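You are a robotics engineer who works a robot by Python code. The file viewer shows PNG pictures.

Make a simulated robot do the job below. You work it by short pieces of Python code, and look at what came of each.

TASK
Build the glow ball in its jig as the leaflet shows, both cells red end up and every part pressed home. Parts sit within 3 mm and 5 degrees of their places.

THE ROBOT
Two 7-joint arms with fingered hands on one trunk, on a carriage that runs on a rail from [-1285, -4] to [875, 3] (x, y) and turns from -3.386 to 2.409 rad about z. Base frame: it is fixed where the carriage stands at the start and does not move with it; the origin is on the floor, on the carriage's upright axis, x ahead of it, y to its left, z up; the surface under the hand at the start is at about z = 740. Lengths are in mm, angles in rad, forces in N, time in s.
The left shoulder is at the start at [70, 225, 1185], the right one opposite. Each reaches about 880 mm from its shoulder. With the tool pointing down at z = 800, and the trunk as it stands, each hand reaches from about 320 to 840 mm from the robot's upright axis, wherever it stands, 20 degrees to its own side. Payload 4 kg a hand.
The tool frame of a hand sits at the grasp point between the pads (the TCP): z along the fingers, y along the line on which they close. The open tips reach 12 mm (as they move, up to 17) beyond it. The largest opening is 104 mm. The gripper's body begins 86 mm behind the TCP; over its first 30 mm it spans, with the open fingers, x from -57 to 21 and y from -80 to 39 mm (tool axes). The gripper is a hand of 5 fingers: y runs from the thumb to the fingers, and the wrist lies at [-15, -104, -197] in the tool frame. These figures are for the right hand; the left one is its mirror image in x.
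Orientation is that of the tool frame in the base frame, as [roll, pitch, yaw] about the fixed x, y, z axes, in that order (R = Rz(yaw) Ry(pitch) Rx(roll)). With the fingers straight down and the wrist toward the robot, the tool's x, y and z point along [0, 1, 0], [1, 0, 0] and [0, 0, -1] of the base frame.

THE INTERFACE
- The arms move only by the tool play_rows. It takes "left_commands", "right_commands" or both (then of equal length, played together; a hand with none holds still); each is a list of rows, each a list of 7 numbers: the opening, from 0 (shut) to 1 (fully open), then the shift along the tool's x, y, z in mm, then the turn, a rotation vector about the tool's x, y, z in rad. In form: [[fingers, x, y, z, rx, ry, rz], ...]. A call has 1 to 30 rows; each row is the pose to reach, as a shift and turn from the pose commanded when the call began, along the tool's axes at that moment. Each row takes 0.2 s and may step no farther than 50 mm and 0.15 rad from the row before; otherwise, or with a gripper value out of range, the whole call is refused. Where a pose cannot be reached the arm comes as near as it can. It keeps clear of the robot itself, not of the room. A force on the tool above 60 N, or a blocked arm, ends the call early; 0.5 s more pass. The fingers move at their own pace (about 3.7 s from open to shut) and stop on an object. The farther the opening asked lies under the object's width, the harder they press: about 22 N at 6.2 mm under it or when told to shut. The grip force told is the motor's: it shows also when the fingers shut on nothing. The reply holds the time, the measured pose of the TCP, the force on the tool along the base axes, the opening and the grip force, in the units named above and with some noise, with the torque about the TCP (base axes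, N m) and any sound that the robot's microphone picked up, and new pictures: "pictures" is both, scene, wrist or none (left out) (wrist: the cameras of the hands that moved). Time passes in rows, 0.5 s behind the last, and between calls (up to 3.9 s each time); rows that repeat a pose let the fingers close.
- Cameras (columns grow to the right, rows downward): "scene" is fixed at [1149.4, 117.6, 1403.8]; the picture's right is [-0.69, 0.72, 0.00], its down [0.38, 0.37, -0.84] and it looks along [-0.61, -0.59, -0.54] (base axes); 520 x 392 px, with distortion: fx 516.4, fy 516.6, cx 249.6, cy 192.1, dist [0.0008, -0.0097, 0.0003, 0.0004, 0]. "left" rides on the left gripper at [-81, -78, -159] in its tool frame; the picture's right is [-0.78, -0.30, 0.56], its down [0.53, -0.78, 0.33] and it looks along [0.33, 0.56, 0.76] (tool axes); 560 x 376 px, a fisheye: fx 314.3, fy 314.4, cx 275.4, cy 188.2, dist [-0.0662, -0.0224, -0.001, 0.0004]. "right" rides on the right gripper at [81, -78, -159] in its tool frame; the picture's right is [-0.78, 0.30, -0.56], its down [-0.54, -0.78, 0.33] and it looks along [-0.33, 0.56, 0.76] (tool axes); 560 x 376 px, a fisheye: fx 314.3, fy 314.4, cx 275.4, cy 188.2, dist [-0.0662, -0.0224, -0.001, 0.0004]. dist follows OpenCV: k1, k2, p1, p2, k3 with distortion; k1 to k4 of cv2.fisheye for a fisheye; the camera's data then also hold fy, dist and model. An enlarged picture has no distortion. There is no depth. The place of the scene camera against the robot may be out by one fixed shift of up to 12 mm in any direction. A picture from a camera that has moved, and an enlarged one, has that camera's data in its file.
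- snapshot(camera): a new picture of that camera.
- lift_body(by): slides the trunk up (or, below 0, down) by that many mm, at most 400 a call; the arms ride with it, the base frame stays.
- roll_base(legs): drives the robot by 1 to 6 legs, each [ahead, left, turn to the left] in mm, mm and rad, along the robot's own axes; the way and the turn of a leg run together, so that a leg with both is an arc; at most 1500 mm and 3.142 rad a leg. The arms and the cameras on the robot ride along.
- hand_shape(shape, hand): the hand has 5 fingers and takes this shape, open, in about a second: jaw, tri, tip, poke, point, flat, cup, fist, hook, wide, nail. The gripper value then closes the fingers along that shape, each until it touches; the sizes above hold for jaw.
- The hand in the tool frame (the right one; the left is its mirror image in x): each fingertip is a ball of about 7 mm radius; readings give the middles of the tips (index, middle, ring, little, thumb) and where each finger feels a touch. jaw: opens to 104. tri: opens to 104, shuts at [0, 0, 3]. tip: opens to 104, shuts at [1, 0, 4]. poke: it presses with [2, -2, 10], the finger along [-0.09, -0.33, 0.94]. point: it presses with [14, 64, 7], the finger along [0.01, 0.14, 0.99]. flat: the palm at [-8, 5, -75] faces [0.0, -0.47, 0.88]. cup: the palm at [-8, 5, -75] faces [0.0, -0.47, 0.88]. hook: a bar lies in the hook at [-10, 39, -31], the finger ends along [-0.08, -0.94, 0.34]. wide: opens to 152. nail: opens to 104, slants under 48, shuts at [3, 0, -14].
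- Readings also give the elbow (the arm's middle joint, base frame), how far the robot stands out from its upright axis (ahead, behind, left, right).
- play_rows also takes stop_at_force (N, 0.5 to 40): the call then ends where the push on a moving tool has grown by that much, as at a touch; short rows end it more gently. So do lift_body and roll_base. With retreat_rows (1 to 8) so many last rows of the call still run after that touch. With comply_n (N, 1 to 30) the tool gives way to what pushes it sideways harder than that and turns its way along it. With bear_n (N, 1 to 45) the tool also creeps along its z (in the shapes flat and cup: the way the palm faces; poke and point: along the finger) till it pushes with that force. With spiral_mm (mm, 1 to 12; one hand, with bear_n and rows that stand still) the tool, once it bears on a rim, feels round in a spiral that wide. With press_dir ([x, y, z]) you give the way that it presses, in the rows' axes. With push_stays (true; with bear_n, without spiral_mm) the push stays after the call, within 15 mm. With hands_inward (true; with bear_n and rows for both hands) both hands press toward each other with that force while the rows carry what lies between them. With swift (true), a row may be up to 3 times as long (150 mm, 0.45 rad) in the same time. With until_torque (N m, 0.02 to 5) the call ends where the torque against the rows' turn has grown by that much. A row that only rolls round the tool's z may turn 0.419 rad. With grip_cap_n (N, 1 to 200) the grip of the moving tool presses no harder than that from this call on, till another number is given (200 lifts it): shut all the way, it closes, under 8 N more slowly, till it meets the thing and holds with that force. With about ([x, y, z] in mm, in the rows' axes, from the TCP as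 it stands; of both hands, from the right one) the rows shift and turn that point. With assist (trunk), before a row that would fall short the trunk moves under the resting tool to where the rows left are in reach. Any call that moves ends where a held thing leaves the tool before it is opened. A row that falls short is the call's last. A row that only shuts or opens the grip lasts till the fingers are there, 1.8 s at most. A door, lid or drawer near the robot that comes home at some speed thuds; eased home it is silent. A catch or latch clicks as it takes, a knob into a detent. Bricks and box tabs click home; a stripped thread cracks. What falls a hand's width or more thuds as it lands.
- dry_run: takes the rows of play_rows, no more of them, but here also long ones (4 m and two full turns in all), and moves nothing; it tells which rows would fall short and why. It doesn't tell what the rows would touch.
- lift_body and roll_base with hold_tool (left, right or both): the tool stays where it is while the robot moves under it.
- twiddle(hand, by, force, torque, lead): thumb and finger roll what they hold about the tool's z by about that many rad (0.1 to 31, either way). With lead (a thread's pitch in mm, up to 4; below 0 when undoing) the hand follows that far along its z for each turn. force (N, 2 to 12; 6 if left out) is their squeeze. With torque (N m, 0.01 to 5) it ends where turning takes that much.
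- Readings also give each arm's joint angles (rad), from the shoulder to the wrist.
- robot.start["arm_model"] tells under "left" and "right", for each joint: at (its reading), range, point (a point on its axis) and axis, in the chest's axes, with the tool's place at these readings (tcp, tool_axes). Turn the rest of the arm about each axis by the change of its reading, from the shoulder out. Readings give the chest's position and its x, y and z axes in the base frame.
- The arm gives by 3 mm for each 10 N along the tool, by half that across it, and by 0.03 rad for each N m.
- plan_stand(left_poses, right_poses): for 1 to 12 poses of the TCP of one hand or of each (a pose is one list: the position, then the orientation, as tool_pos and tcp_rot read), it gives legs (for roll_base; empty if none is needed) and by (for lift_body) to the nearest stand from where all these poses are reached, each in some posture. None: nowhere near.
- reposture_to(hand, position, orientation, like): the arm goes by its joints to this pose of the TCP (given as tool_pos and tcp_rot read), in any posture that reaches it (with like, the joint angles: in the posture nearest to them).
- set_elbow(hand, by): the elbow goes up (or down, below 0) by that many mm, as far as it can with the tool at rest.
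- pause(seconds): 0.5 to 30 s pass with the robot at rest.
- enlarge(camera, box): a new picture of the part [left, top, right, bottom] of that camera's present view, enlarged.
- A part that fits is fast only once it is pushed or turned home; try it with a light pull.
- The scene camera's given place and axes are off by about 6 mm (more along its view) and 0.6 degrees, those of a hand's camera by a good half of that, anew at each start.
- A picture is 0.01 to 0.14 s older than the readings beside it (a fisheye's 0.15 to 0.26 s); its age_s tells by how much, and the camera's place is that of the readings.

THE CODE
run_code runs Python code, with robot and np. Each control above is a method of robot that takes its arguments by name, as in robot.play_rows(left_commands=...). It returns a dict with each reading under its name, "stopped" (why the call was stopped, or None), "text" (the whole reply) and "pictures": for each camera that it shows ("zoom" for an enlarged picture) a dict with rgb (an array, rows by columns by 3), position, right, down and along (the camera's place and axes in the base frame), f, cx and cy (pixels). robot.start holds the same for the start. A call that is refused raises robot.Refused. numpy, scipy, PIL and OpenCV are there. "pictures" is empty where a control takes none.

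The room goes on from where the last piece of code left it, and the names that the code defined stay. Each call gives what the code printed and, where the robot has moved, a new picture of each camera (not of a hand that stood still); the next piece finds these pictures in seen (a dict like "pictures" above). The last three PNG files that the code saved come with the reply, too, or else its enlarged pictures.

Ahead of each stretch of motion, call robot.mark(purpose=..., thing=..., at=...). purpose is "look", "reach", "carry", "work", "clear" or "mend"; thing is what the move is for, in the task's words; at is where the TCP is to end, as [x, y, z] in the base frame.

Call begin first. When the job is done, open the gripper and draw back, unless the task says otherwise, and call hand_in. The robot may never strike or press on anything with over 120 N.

Request:
begin()

```text
The code runs in /workdir/runs/start0.
clock: 0.0
left_tool_pos: [618.2, -92.7, 1062.4]
left_tcp_rot: [3.141, 0.001, 1.572]
left_contact_force: [-0.5, 0.1, 0.7]
left_torque: [-0.01, 0.02, -0.01]
left_opening: 103.3
left_gripper_force: 0.2
left_shape: jaw
left_fingertips: [[-6.5, 58.0, 2.9], [11.5, 58.7, 3.1], [27.7, 60.3, 0.1], [43.0, 57.1, -19.1], [-0.3, -59.6, 2.2]]
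left_joint angles: [1.421, -0.019, -1.124, 1.339, 0.682, -1.714, 1.1]
left_elbow: [406.4, 202.5, 1144.8]
right_tool_pos: [417.6, -434.4, 1013.4]
right_tcp_rot: [3.141, 0.001, 1.569]
right_contact_force: [-0.2, -0.1, -1.4]
right_torque: [0.0, -0.03, 0.0]
right_opening: 103.6
right_gripper_force: 0.0
right_shape: jaw
right_fingertips: [[7.1, 58.7, 2.6], [-10.9, 58.8, 3.6], [-28.6, 58.5, -0.2], [-42.0, 56.6, -18.9], [-0.9, -58.9, 2.1]]
right_joint angles: [-0.084, 2.543, -0.585, 2.215, 0.754, 0.026, 1.578]
right_elbow: [111.5, -424.7, 1458.5]
trunk travel left (down, up): [-680.0, 260.0]
robot x, y, heading: [2.1, -1.4, 0.005]
stands out: [1096.0, 1505.0, 287.0, 505.0]
chest position: [-0.2, 0.9, 1184.4]
chest axes: [[1.0, 0.0, 0.0], [0.0, 1.0, 0.0], [0.0, 0.0, 1.0]]
at 0 s; pictures: scene, right, left
```

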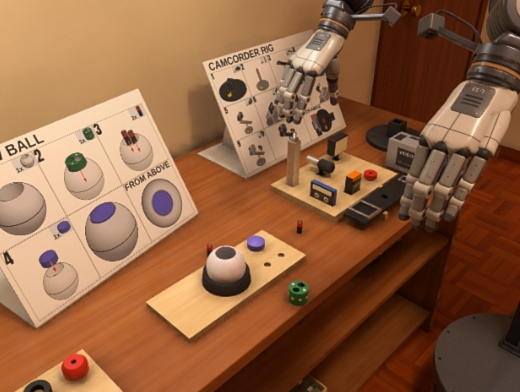

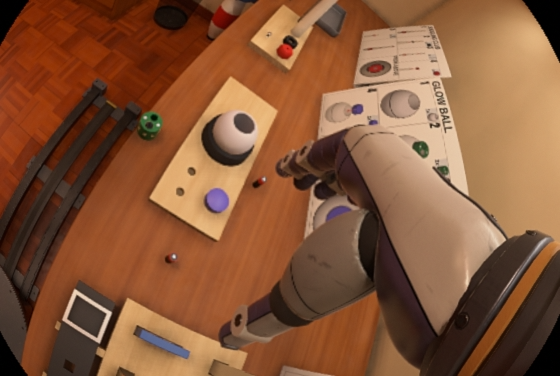

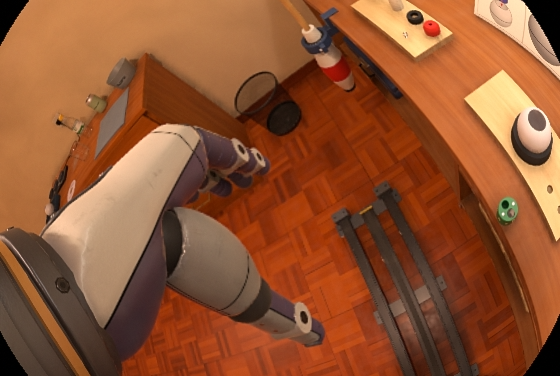

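```python
from PIL import Image
import json
def sv(p,name,s=1):
    im=Image.fromarray(p['rgb'] if isinstance(p,dict) else p)
    if s!=1: im=im.resize((int(im.width*s),int(im.height*s)),Image.LANCZOS)
    im.save(name)
print(robot.start.keys())
print(robot.start['arm_model'])
for k,p in robot.start['pictures'].items():
    print(k,{a:b for a,b in p.items() if a!='rgb'})
z=robot.enlarge(camera='scene',box=[0,80,210,330]); sv(z['pictures']['zoom'],'a.png'); print(z['text']);print({a:b for a,b in z['pictures']['zoom'].items() if a!='rgb'})
z2=robot.enlarge(camera='scene',box=[140,205,330,345]); sv(z2['pictures']['zoom'],'b.png')
z3=robot.enlarge(camera='right',box=[300,70,470,240]); sv(z3['pictures']['zoom'],'c.png')
```

```text
dict_keys(['stopped', 'text', 'clock', 'left_tool_pos', 'left_tcp_rot', 'left_contact_force', 'left_torque', 'left_opening', 'left_gripper_force', 'left_shape', 'left_fingertips', 'left_joint angles', 'left_elbow', 'right_tool_pos', 'right_tcp_rot', 'right_contact_force', 'right_torque', 'right_opening', 'right_gripper_force', 'right_shape', 'right_fingertips', 'right_joint angles', 'right_elbow', 'trunk travel left (down, up)', 'robot x, y, heading', 'stands out', 'chest position', 'chest axes', 'pictures', 'arm_model'])
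{'left': {'at': [1.42017, -0.01955, -1.12417, 1.33849, 0.68295, -1.71356, 1.10008], 'range': [[-1.15192, 2.96706], [-0.40143, 2.56563], [-2.56563, 2.56563], [0.03491, 2.51327], [-2.86234, 2.86234], [-2.00713, 2.00713], [-3.00197, 3.00197]], 'point': [[70.0, 155.0, 0.0], [70.0, 225.0, 0.0], [170.8, 223.0, -15.3], [407.0, 200.3, -42.4], [454.1, 113.8, -8.0], [513.6, -78.1, 75.5], [546.7, -78.1, 31.6]], 'axis': [[0.0, -1.0, 0.0], [0.15, 0.0, 0.9887], [-0.9885, 0.0195, 0.1499], [-0.1436, -0.4319, -0.8904], [-0.2737, 0.882, -0.3837], [-0.7115, -0.4541, -0.5362], [-0.6016, -0.0005, 0.7988]], 'slides': [False, False, False, False, False, False, False], 'tcp': [618.0, -93.0, -121.8], 'tool_axes': [[-0.0008, 1.0, 0.0], [1.0, 0.0008, -0.0002], [-0.0002, 0.0, -1.0]]}, 'right': {'at': [-0.0843, 2.54347, -0.58521, 2.215, 0.75398, 0.02566, 1.57813], 'range': [[-1.15192, 2.96706], [-0.40143, 2.56563], [-2.56563, 2.56563], [0.03491, 2.51327], [-2.86234, 2.86234], [-2.00713, 2.00713], [-3.00197, 3.00197]], 'point': [[70.0, -155.0, 0.0], [70.0, -225.0, 0.0], [77.1, -282.4, 84.0], [109.7, -425.6, 272.4], [182.1, -442.8, 199.2], [313.0, -448.6, 25.5], [346.0, -448.7, -18.5]], 'axis': [[0.0, -1.0, 0.0], [-0.9965, 0.0, 0.0842], [0.0696, -0.563, 0.8235], [0.5899, 0.6889, 0.4212], [0.6014, -0.0268, -0.7985], [0.7988, 0.0065, 0.6015], [0.6015, -0.0012, -0.7989]], 'slides': [False, False, False, False, False, False, False], 'tcp': [417.3, -433.9, -171.8], 'tool_axes': [[0.0014, 1.0, -0.0004], [1.0, -0.0014, -0.0004], [-0.0004, -0.0004, -1.0]]}}
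scene {'position': array([1149.4,  117.6, 1403.8]), 'right': array([-0.6946,  0.7194,  0.    ]), 'down': array([ 0.3849,  0.3716, -0.8449]), 'along': array([-0.6078, -0.5868, -0.535 ]), 'f': 516.4, 'cx': 249.6, 'cy': 192.1, 'fy': 516.6, 'dist': array([ 0.0008, -0.0097,  0.0003,  0.0004,  0.    ]), 'model': 'radial', 'age_s': 0.045}
right {'position': array([ 339. , -352.5, 1172.7]), 'right': array([ 0.2957, -0.7761,  0.557 ]), 'down': array([-0.7774, -0.5344, -0.3319]), 'along': array([ 0.5552, -0.3348, -0.7613]), 'f': 314.3, 'cx': 275.4, 'cy': 188.2, 'fy': 314.4, 'dist': array([-0.0662, -0.0224, -0.001 ,  0.0004]), 'model': 'fisheye', 'age_s': 0.222}
left {'position': array([ 540.7, -175.2, 1222.3]), 'right': array([-0.2952, -0.7767, -0.5564]), 'down': array([-0.7772,  0.534 , -0.3331]), 'along': array([ 0.5558,  0.3341, -0.7612]), 'f': 314.3, 'cx': 275.4, 'cy': 188.2, 'fy': 314.4, 'dist': array([-0.0662, -0.0224, -0.001 ,  0.0004]), 'model': 'fisheye', 'age_s': 0.248}
1.57 times; it has an f, cx and cy of its own
{'position': array([1149.4,  117.6, 1403.8]), 'right': array([-0.6946,  0.7194,  0.    ]), 'down': array([ 0.3849,  0.3716, -0.8449]), 'along': array([-0.6078, -0.5868, -0.535 ]), 'f': 808.5, 'cx': 428.4, 'cy': 175.6, 'age_s': 0.045}
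at 0 s; pictures: a.png, b.png, c.png
```

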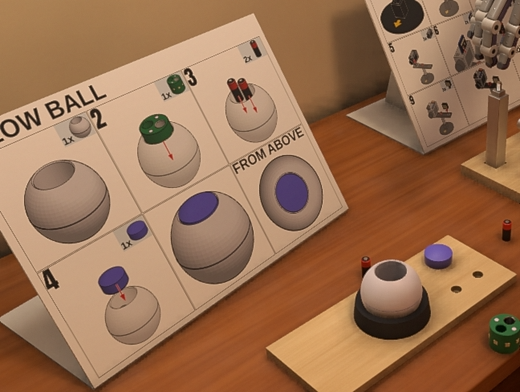

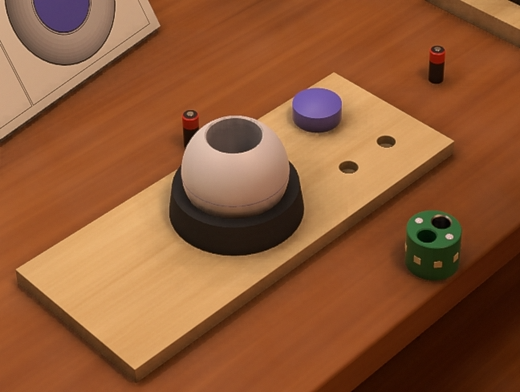

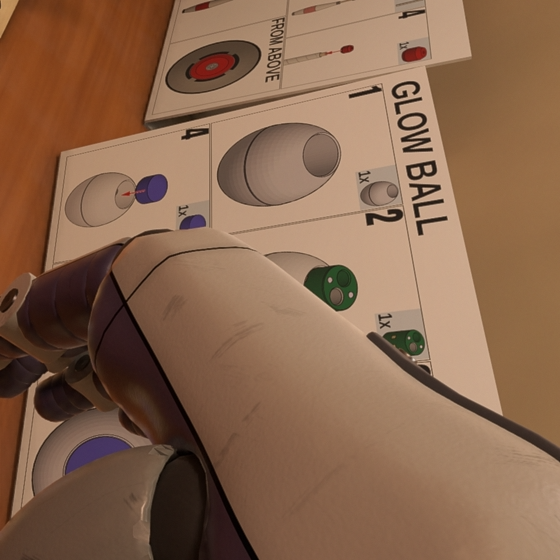

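```python
def zoom(cam,box,name=None,s=1):
    p=robot.enlarge(camera=cam,box=box)['pictures']['zoom']
    if name: sv(p,name,s)
    return p
a=zoom('scene',[40,115,130,205],'a.png',2)
b=zoom('scene',[100,90,180,180],'b.png',2)
c=zoom('scene',[10,190,150,310],'c.png',2)
```

```text
at 0 s; pictures: a.png, b.png, c.png
```

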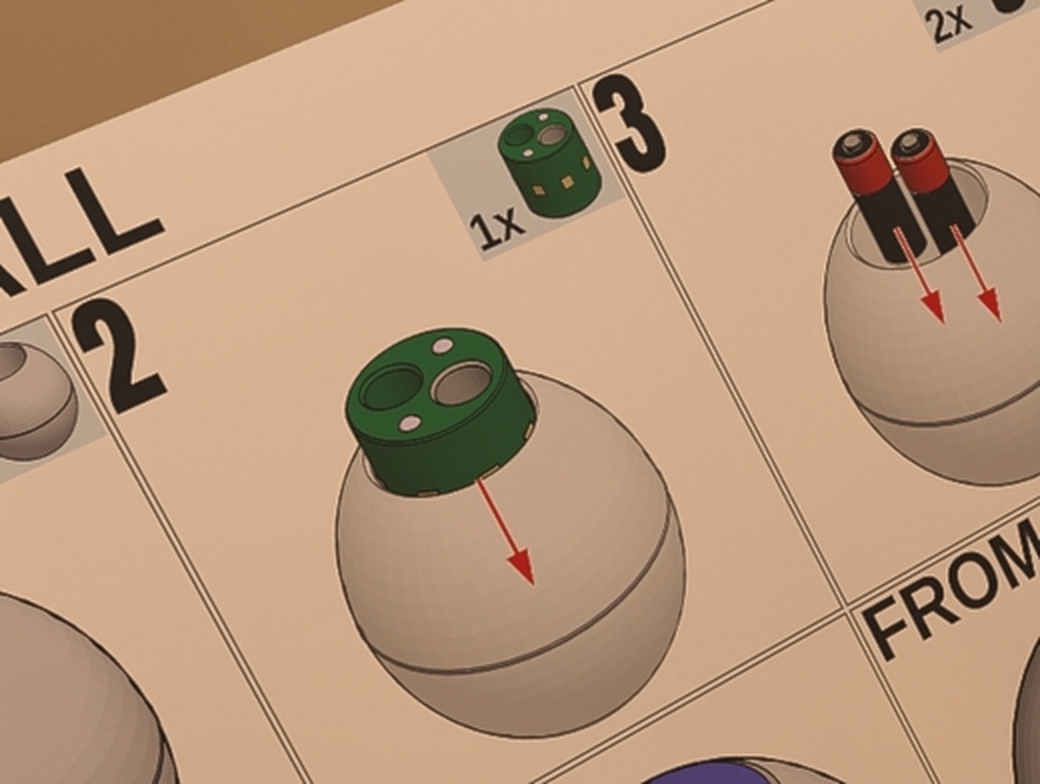

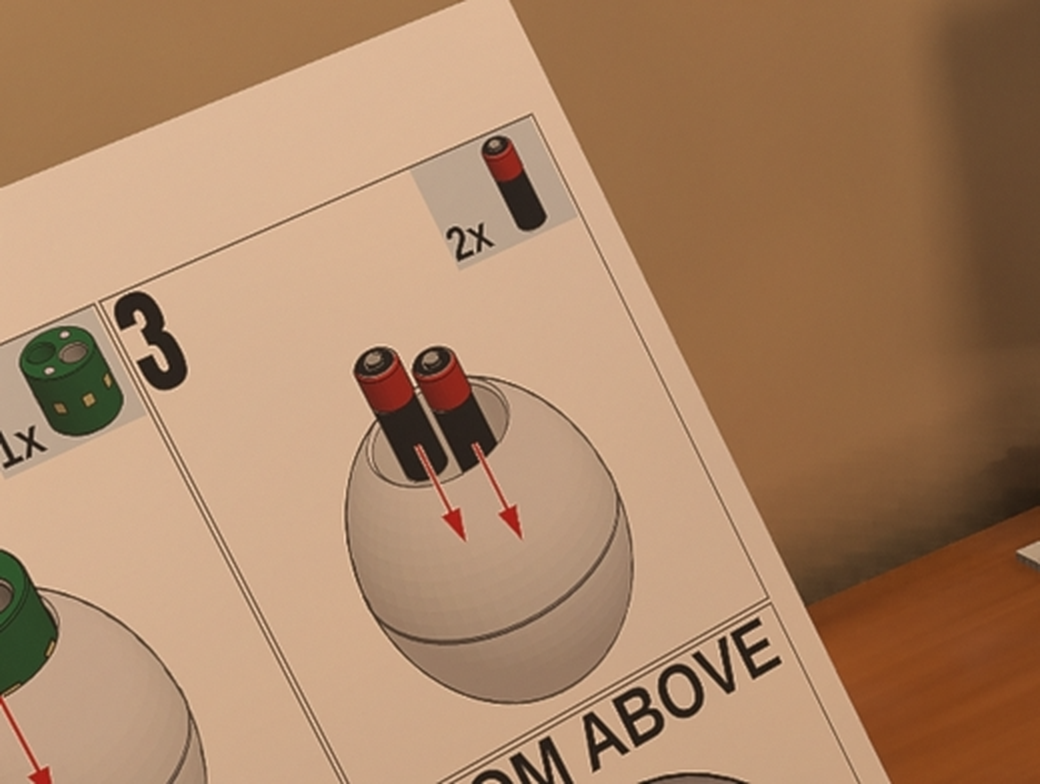

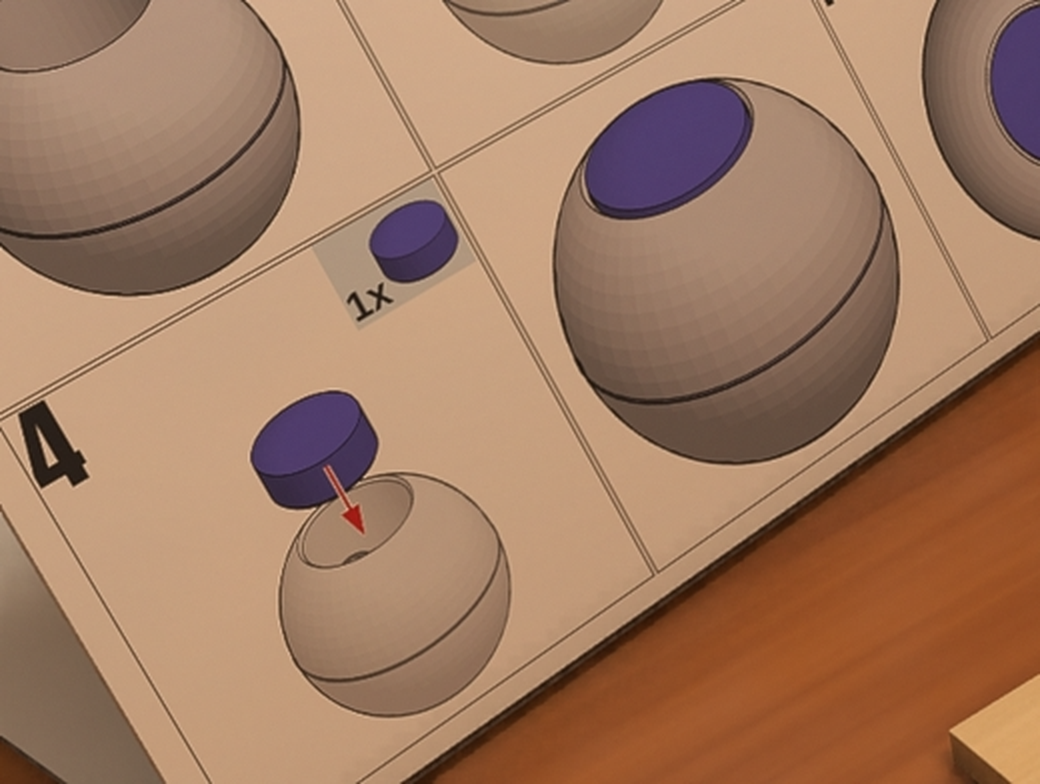

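```python
S_mod=zoom('scene',[268,270,328,315],'a.png',2)
S_ball=zoom('scene',[190,228,280,300],'b.png',2)
S_cell=zoom('scene',[245,210,325,270],'c.png',2)
for p in (S_mod,S_ball,S_cell): print({a:b for a,b in p.items() if a!='rgb'})
```

```text
{'position': array([1149.4,  117.6, 1403.8]), 'right': array([-0.6946,  0.7194,  0.    ]), 'down': array([ 0.3849,  0.3716, -0.8449]), 'along': array([-0.6078, -0.5868, -0.535 ]), 'f': 4477.1, 'cx': -159.8, 'cy': -674.4, 'age_s': 0.045}
{'position': array([1149.4,  117.6, 1403.8]), 'right': array([-0.6946,  0.7194,  0.    ]), 'down': array([ 0.3849,  0.3716, -0.8449]), 'along': array([-0.6078, -0.5868, -0.535 ]), 'f': 2809.7, 'cx': 339.4, 'cy': -195.4, 'age_s': 0.045}
{'position': array([1149.4,  117.6, 1403.8]), 'right': array([-0.6946,  0.7194,  0.    ]), 'down': array([ 0.3849,  0.3716, -0.8449]), 'along': array([-0.6078, -0.5868, -0.535 ]), 'f': 3356.6, 'cx': 30.1, 'cy': -115.7, 'age_s': 0.045}
at 0 s; pictures: a.png, b.png, c.png
```

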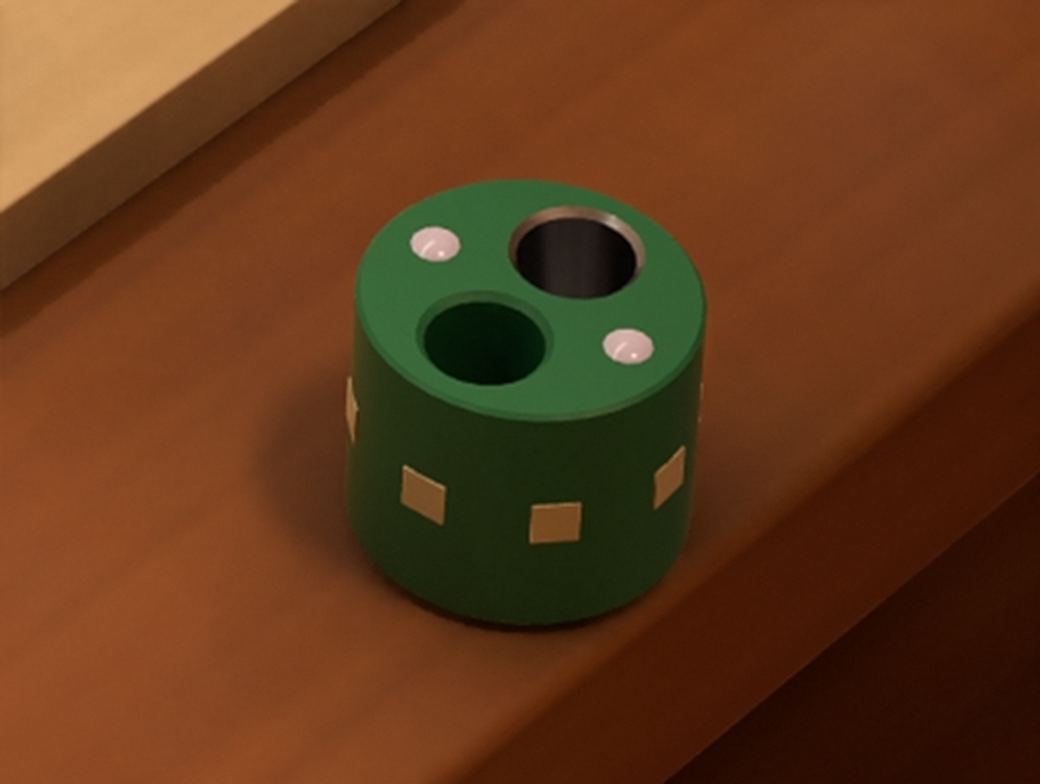

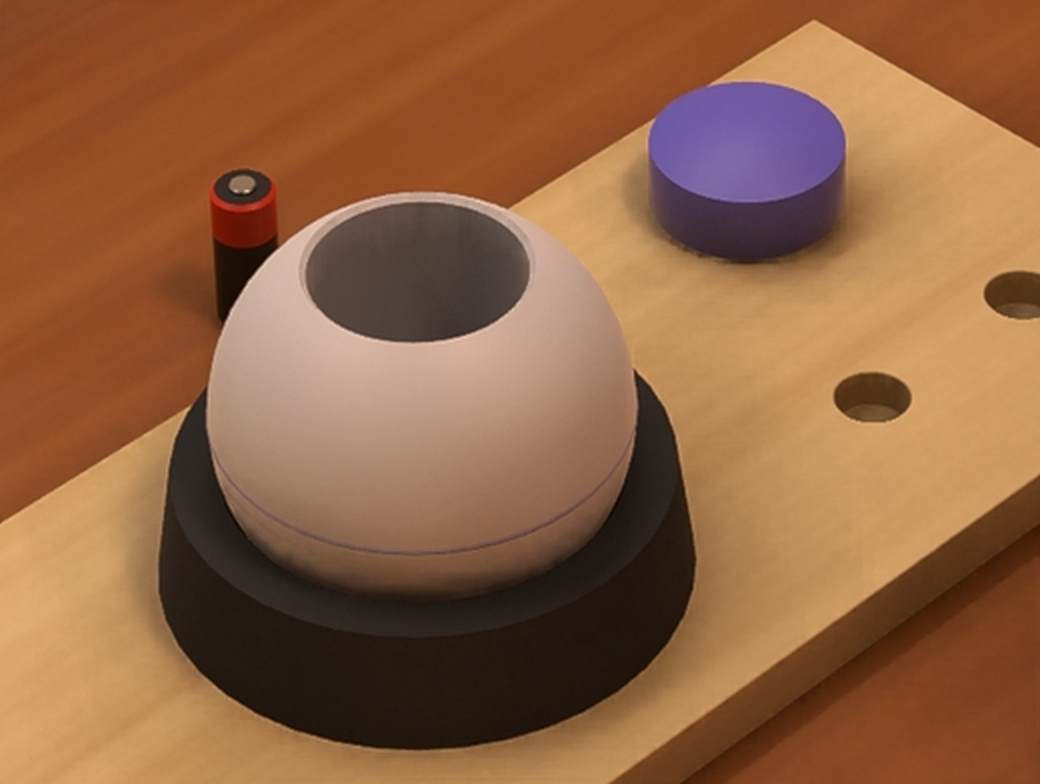

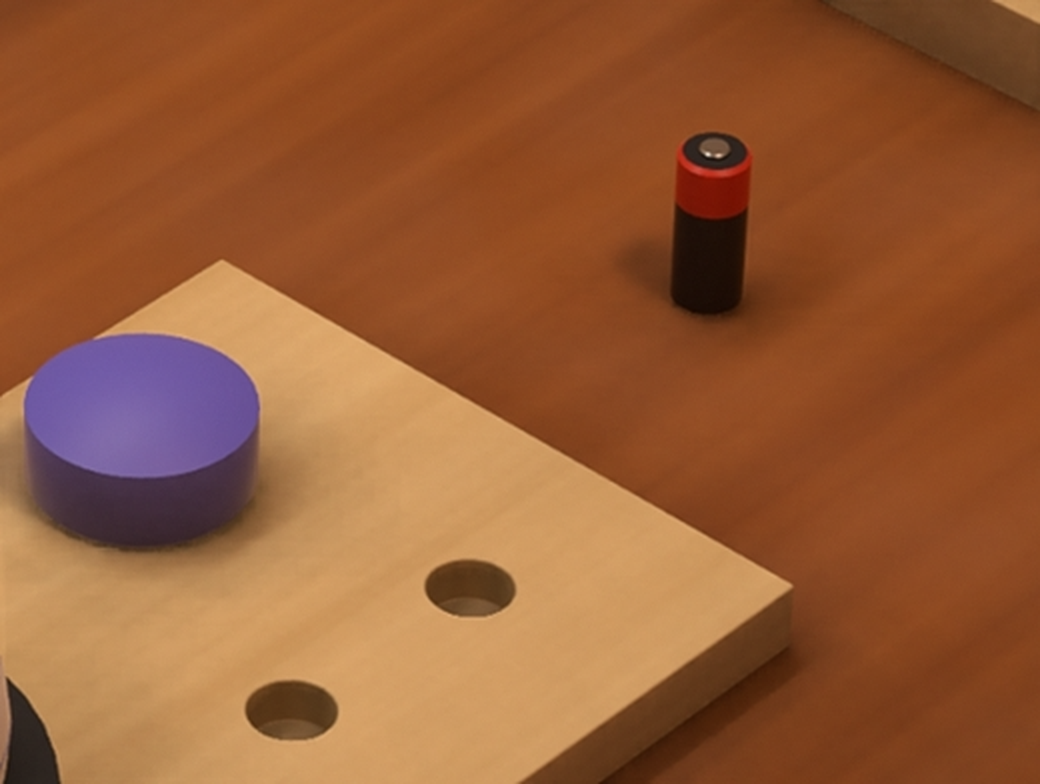

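```python
R_mod=zoom('right',[120,100,180,150],'a.png',2)
R_ball=zoom('right',[190,100,280,220],'b.png',2)
R_cell=zoom('right',[145,235,200,280],'c.png',2)
for p in (R_mod,R_ball,R_cell): print({a:b for a,b in p.items() if a!='rgb'},p['rgb'].shape)
```

```text
{'position': array([ 339. , -352.5, 1172.7]), 'right': array([ 0.2957, -0.7761,  0.557 ]), 'down': array([-0.7774, -0.5344, -0.3319]), 'along': array([ 0.5552, -0.3348, -0.7613]), 'f': 2089.1, 'cx': 1211.1, 'cy': 752.7, 'age_s': 0.222} (560, 560, 3)
{'position': array([ 339. , -352.5, 1172.7]), 'right': array([ 0.2957, -0.7761,  0.557 ]), 'down': array([-0.7774, -0.5344, -0.3319]), 'along': array([ 0.5552, -0.3348, -0.7613]), 'f': 1385.7, 'cx': 470.2, 'cy': 415.0, 'age_s': 0.222} (560, 560, 3)
{'position': array([ 339. , -352.5, 1172.7]), 'right': array([ 0.2957, -0.7761,  0.557 ]), 'down': array([-0.7774, -0.5344, -0.3319]), 'along': array([ 0.5552, -0.3348, -0.7613]), 'f': 2089.1, 'cx': 1024.7, 'cy': -223.3, 'age_s': 0.222} (560, 560, 3)
at 0 s; pictures: a.png, b.png, c.png
```

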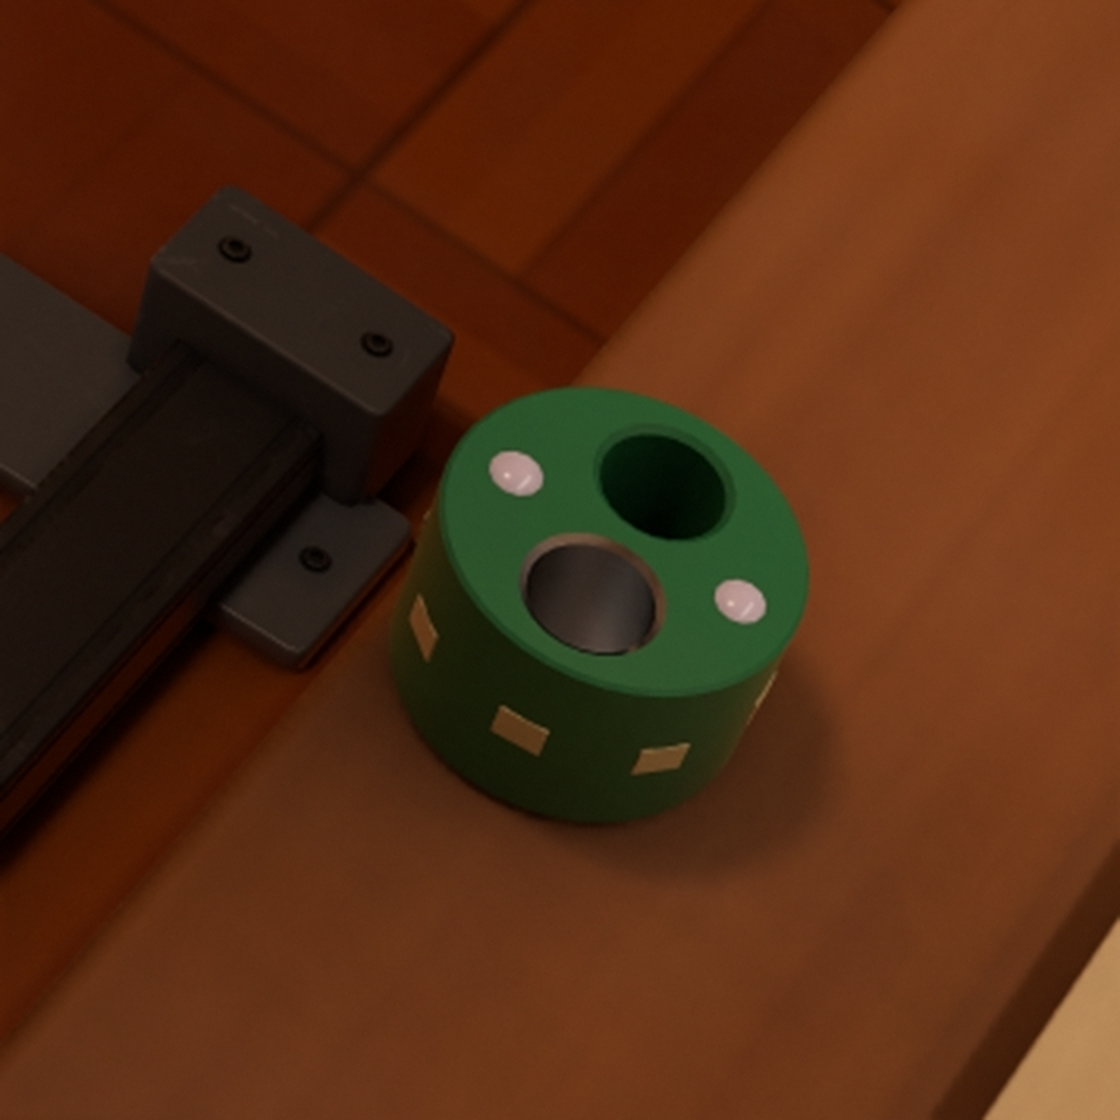

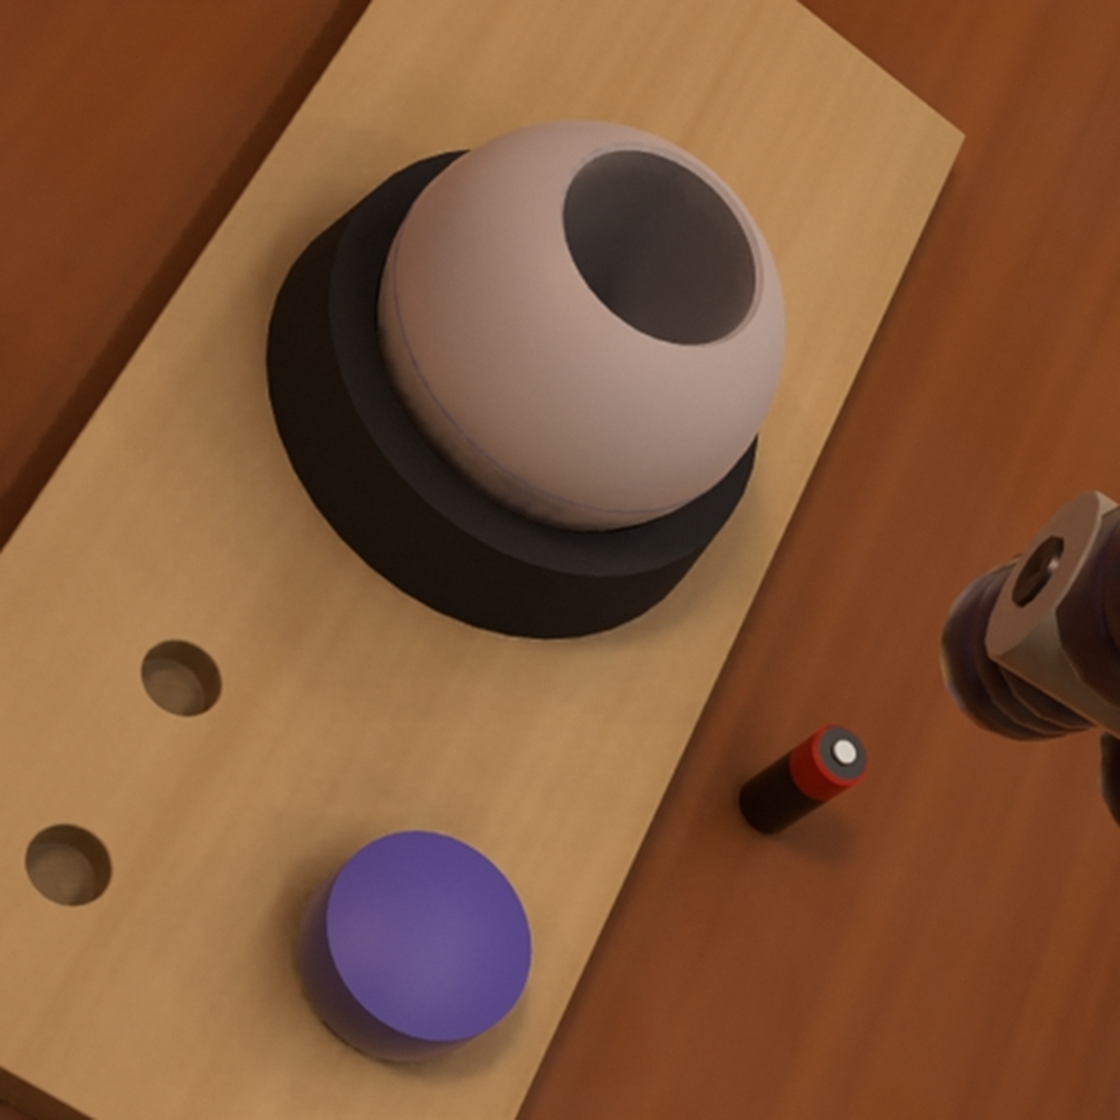

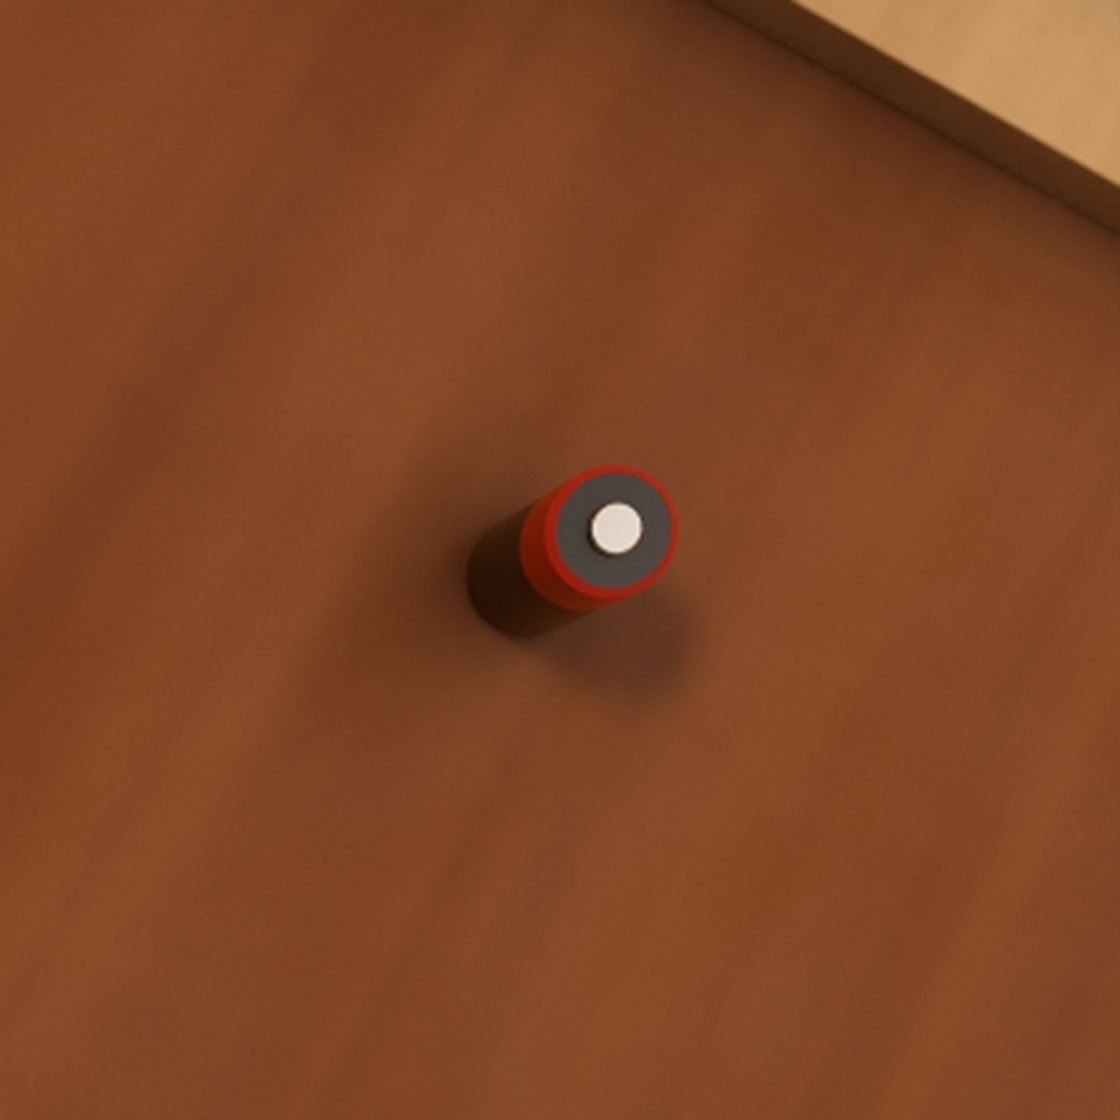

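```python
L_mod=zoom('left',[480,185,535,235],'a.png',2)
L_ball=zoom('left',[500,95,560,175],'b.png',2)
for p in (L_mod,L_ball): print({a:b for a,b in p.items() if a!='rgb'},p['rgb'].shape)
from scipy.spatial.transform import Rotation as Rot
import cv2
def axes(p):
    M=np.array([p['right'],p['down'],p['along']],float)
    U,_,Vt=np.linalg.svd(M); return U@Vt
def ray(p,u,v,s=1):
    if s!=1: u=(u+.5)/s-.5; v=(v+.5)/s-.5
    K=np.array([[p['f'],0,p['cx']],[0,p.get('fy',p['f']),p['cy']],[0,0,1]])
    if p.get('model')=='fisheye':
        x,y=cv2.fisheye.undistortPoints(np.array([[[u,v]]],float),K,np.array(p['dist'],float))[0,0]
    elif p.get('model')=='radial':
        x,y=cv2.undistortPoints(np.array([[[u,v]]],float),K,np.array(p['dist'],float))[0,0]
    else: x=(u-p['cx'])/p['f']; y=(v-p['cy'])/p['f']
    d=axes(p).T@np.array([x,y,1]); return np.array(p['position'],float),d/np.linalg.norm(d)
def proj(p,X,s=1):
    X=np.atleast_2d(X); c=(X-p['position'])@axes(p).T
    x=c[:,0]/c[:,2]; y=c[:,1]/c[:,2]
    if p.get('model')=='fisheye':
        r=np.hypot(x,y); th=np.arctan(r); k=p['dist']; td=th*(1+k[0]*th**2+k[1]*th**4+k[2]*th**6+k[3]*th**8); x=x*td/r; y=y*td/r
    uv=np.c_[p['f']*x+p['cx'],p.get('fy',p['f'])*y+p['cy']]
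    return (uv+.5)*s-.5
def tri(rs):
    A=np.zeros((3,3));b=np.zeros(3)
    for o,d in rs:
        M=np.eye(3)-np.outer(d,d);A+=M;b+=M@o
    X=np.linalg.solve(A,b)
    return X.round(1),[round(float(np.linalg.norm(np.cross(X-o,d))),1) for o,d in rs]
def onz(r,z):
    o,d=r; return o+d*(z-o[2])/d[2]
np.set_printoptions(precision=2,suppress=True)
print('led1',tri([ray(S_mod,435,244,2),ray(R_mod,741,601,2)]))
print('led2',tri([ray(S_mod,628,346,2),ray(R_mod,516,473,2)]))
print('hole g',tri([ray(S_mod,485,339,2),ray(R_mod,665,483,2)]))
print('hole m',tri([ray(S_mod,577,252,2),ray(R_mod,592,594,2)]))
print('ball',tri([ray(S_ball,417,267,2),ray(R_ball,663,243,2)]))
print('cellA',tri([ray(S_ball,242,184,2),ray(R_ball,844,751,2)]))
print('cellB',tri([ray(S_cell,714,148,2),ray(R_cell,617,528,2)]))
print('cap',tri([ray(S_ball,747,142,2),ray(R_ball,429,935,2)]))
print('jh1',tri([ray(S_cell,292,710,2),ray(R_ball,181,678,2)]))
print('jh2',tri([ray(S_cell,470,588,2),ray(R_ball,68,865,2)]))
```

```text
{'position': array([ 540.7, -175.2, 1222.3]), 'right': array([-0.2952, -0.7767, -0.5564]), 'down': array([-0.7772,  0.534 , -0.3331]), 'along': array([ 0.5558,  0.3341, -0.7612]), 'f': 1260.6, 'cx': -1008.3, 'cy': 147.7, 'age_s': 0.248} (560, 560, 3)
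{'position': array([ 540.7, -175.2, 1222.3]), 'right': array([-0.2952, -0.7767, -0.5564]), 'down': array([-0.7772,  0.534 , -0.3331]), 'along': array([ 0.5558,  0.3341, -0.7612]), 'f': 715.2, 'cx': -664.3, 'cy': 499.7, 'age_s': 0.248} (560, 560, 3)
led1 (array([ 600.8, -308.8,  774. ]), [3.5, 3.5])
led2 (array([ 598.8, -284.9,  773.8]), [3.3, 3.3])
hole g (array([ 608. , -296.2,  773.8]), [3.4, 3.4])
hole m (array([ 591.6, -297.5,  773.9]), [3.4, 3.4])
ball (array([ 661.5, -417.1,  821. ]), [3.4, 3.4])
cellA (array([ 628.6, -499.3,  775.3]), [3.9, 3.9])
cellB (array([ 442.6, -423.5,  773.4]), [4.2, 4.2])
cap (array([ 552.8, -445.8,  770.9]), [3.9, 3.9])
jh1 (array([ 577.1, -392.1,  756.1]), [3.8, 3.8])
jh2 (array([ 537.3, -392. ,  755.8]), [3.9, 3.9])
at 0 s; pictures: a.png, b.png
```

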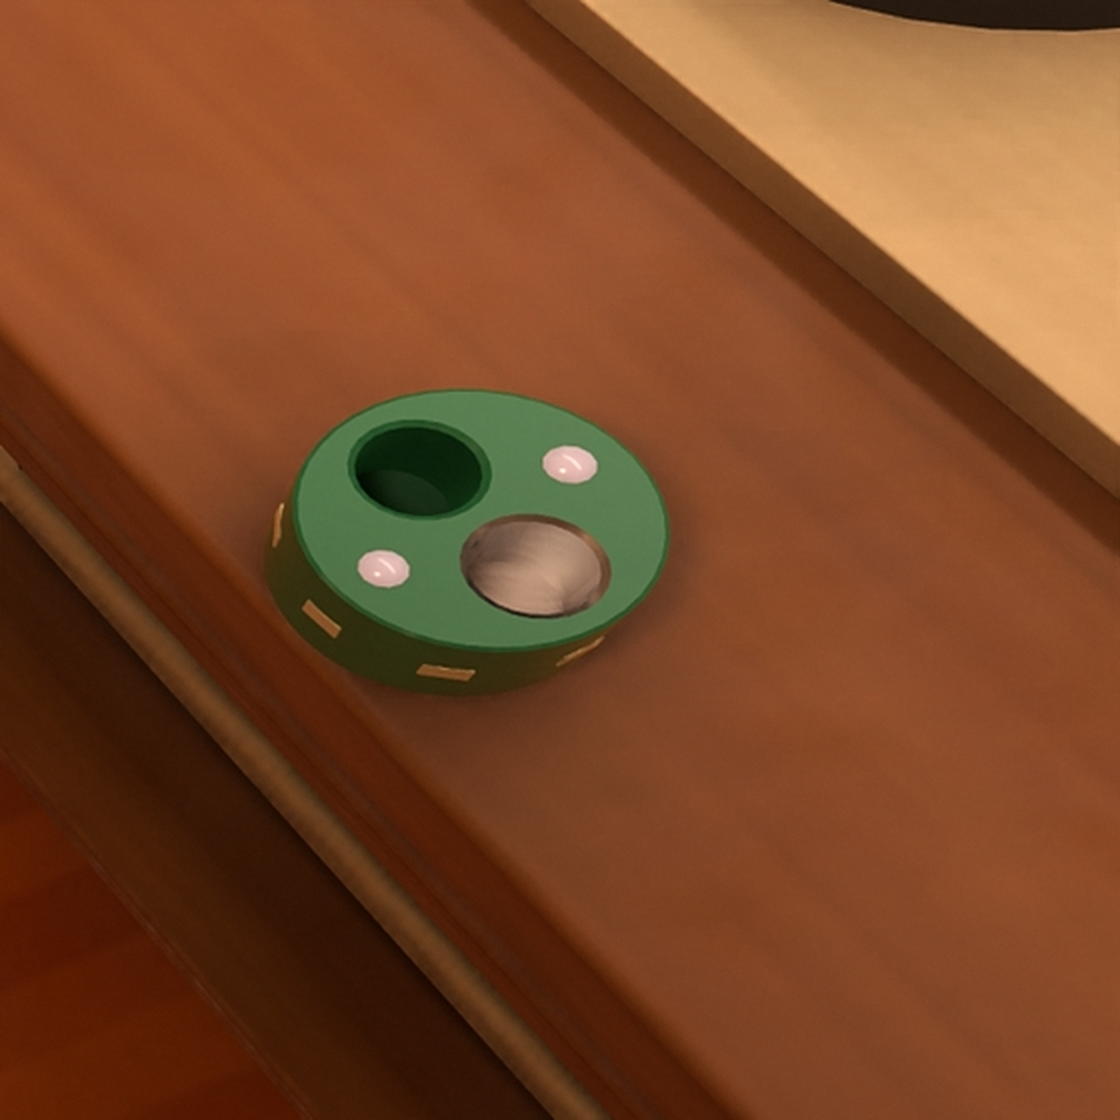

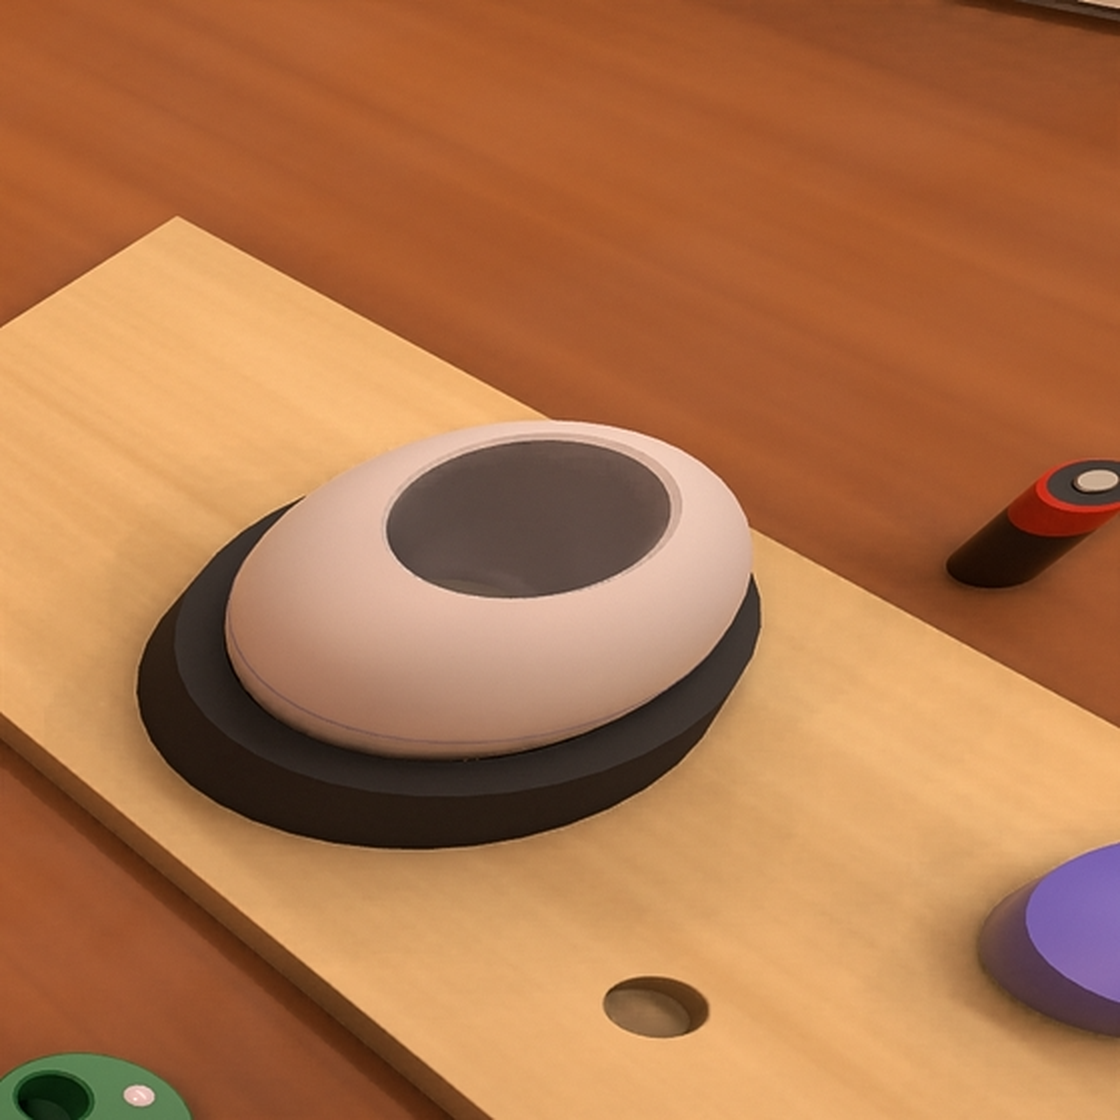

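```python
from scipy.optimize import least_squares
OBS=[] # (cam, pic, name, u, v, scale)
def ob(cam,p,name,u,v,s=2): OBS.append((cam,p,name,u,v,s))
for n,a,b,c in [('led1',(435,244),(741,601),(570,464)),('led2',(628,346),(516,473),(384,569)),('hg',(485,339),(665,483),(420,469)),('hm',(577,252),(592,594),(536,566))]:
    ob('scene',S_mod,n,*a); ob('right',R_mod,n,*b); ob('left',L_mod,n,*c)
ob('scene',S_ball,'ball',417,267);ob('right',R_ball,'ball',663,243);ob('left',L_ball,'ball',534,515)
ob('scene',S_ball,'cellA',242,184);ob('right',R_ball,'cellA',844,751);ob('left',L_ball,'cellA',1097,481)
ob('scene',S_cell,'cellB',714,148);ob('right',R_cell,'cellB',617,528)
ob('scene',S_ball,'cap',747,142);ob('right',R_ball,'cap',429,935)
ob('scene',S_cell,'jh1',292,710);ob('right',R_ball,'jh1',181,678);ob('left',L_ball,'jh1',656,1007)
ob('scene',S_cell,'jh2',470,588);ob('right',R_ball,'jh2',68,865)
S_all=z2['pictures']['zoom']
ob('scene',S_all,'c1',16,273,1);ob('right',R_ball,'c1',965,135);ob('left',L_ball,'c1',177,215)
CORR={c:np.zeros(6) for c in ('scene','right','left')}
def fix(cam,p,corr=None):
    c=(corr or CORR)[cam]; A=axes(p); q=dict(p)
    q['position']=np.array(p['position'])+A.T@c[:3]
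    B=Rot.from_rotvec(c[3:]).as_matrix().T@A
    q['right'],q['down'],q['along']=B; return q
def BA(extra=None):
    names=sorted({o[2] for o in OBS}); cams=list(CORR)
    names=[n for n in names if sum(o[2]==n for o in OBS)>1]
    x0=np.r_[np.concatenate([CORR[c] for c in cams]),np.concatenate([tri([ray(o[1],*o[3:]) for o in OBS if o[2]==n])[0] for n in names])]
    def un(x): return {c:x[6*i:6*i+6] for i,c in enumerate(cams)},{n:x[18+3*i:21+3*i] for i,n in enumerate(names)}
    def res(x):
        C,P=un(x); r=[]
        for cam,p,n,u,v,s in OBS:
            if n not in P: continue
            o,d=ray(fix(cam,p,C),u,v,s); r+=list(np.cross(P[n]-o,d)/0.25)
        for c in cams:
            r+=list(C[c][:3]/(7 if c=='scene' else 2.2)); r+=list(C[c][3:]/(0.007 if c=='scene' else 0.004))
        if extra: r+=extra(C,P)
        return np.array(r)
    s=least_squares(res,x0,x_scale=np.r_[np.tile([1,1,1,.002,.002,.002],3),np.ones(3*len(names))])
    C,P=un(s.x); CORR.update(C)
    sd=np.sqrt(np.diag(np.linalg.inv(s.jac.T@s.jac)))
    print('cost',s.cost)
    for c in cams: print(c,C[c][:3],np.degrees(C[c][3:]))
    for i,n in enumerate(names): print(n,P[n],sd[18+3*i:21+3*i])
    return P
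P=BA()
LF=zoom('scene',[0,80,210,330])
LF2=zoom('scene',[55,140,120,205],'a.png',2)
LF3=zoom('scene',[105,120,170,180],'b.png',2)
LF4=zoom('scene',[25,245,95,305],'c.png',2)
LF5=zoom('scene',[70,195,150,265])
LF6=zoom('scene',[130,170,195,235])
```

```text
cost 11.088960423990493
scene [ 1.98 -7.99  0.81] [-0.25 -0.59  0.43]
right [2.09 0.33 1.8 ] [-0.03 -0.06  0.18]
left [-1.59  2.17  0.62] [-0.19  0.26  0.15]
ball [ 663.76 -422.51  822.29] [2.32 2.33 3.41]
c1 [ 804.03 -482.65  757.19] [3.14 2.81 3.99]
cap [ 555.69 -451.28  771.3 ] [2.05 2.5  3.85]
cellA [ 631.62 -504.89  775.75] [2.3  2.8  3.83]
cellB [ 445.67 -428.86  773.43] [1.94 2.39 3.95]
hg [ 610.39 -301.41  775.26] [2.13 1.99 3.69]
hm [ 594.04 -302.75  775.28] [2.08 1.98 3.69]
jh1 [ 579.95 -397.48  756.99] [2.09 2.28 3.9 ]
jh2 [ 540.25 -397.31  756.47] [2.01 2.27 3.93]
led1 [ 603.3  -314.    775.37] [2.11 2.01 3.7 ]
led2 [ 601.2  -290.14  775.28] [2.1  1.97 3.69]
at 0 s; pictures: a.png, b.png, c.png
```

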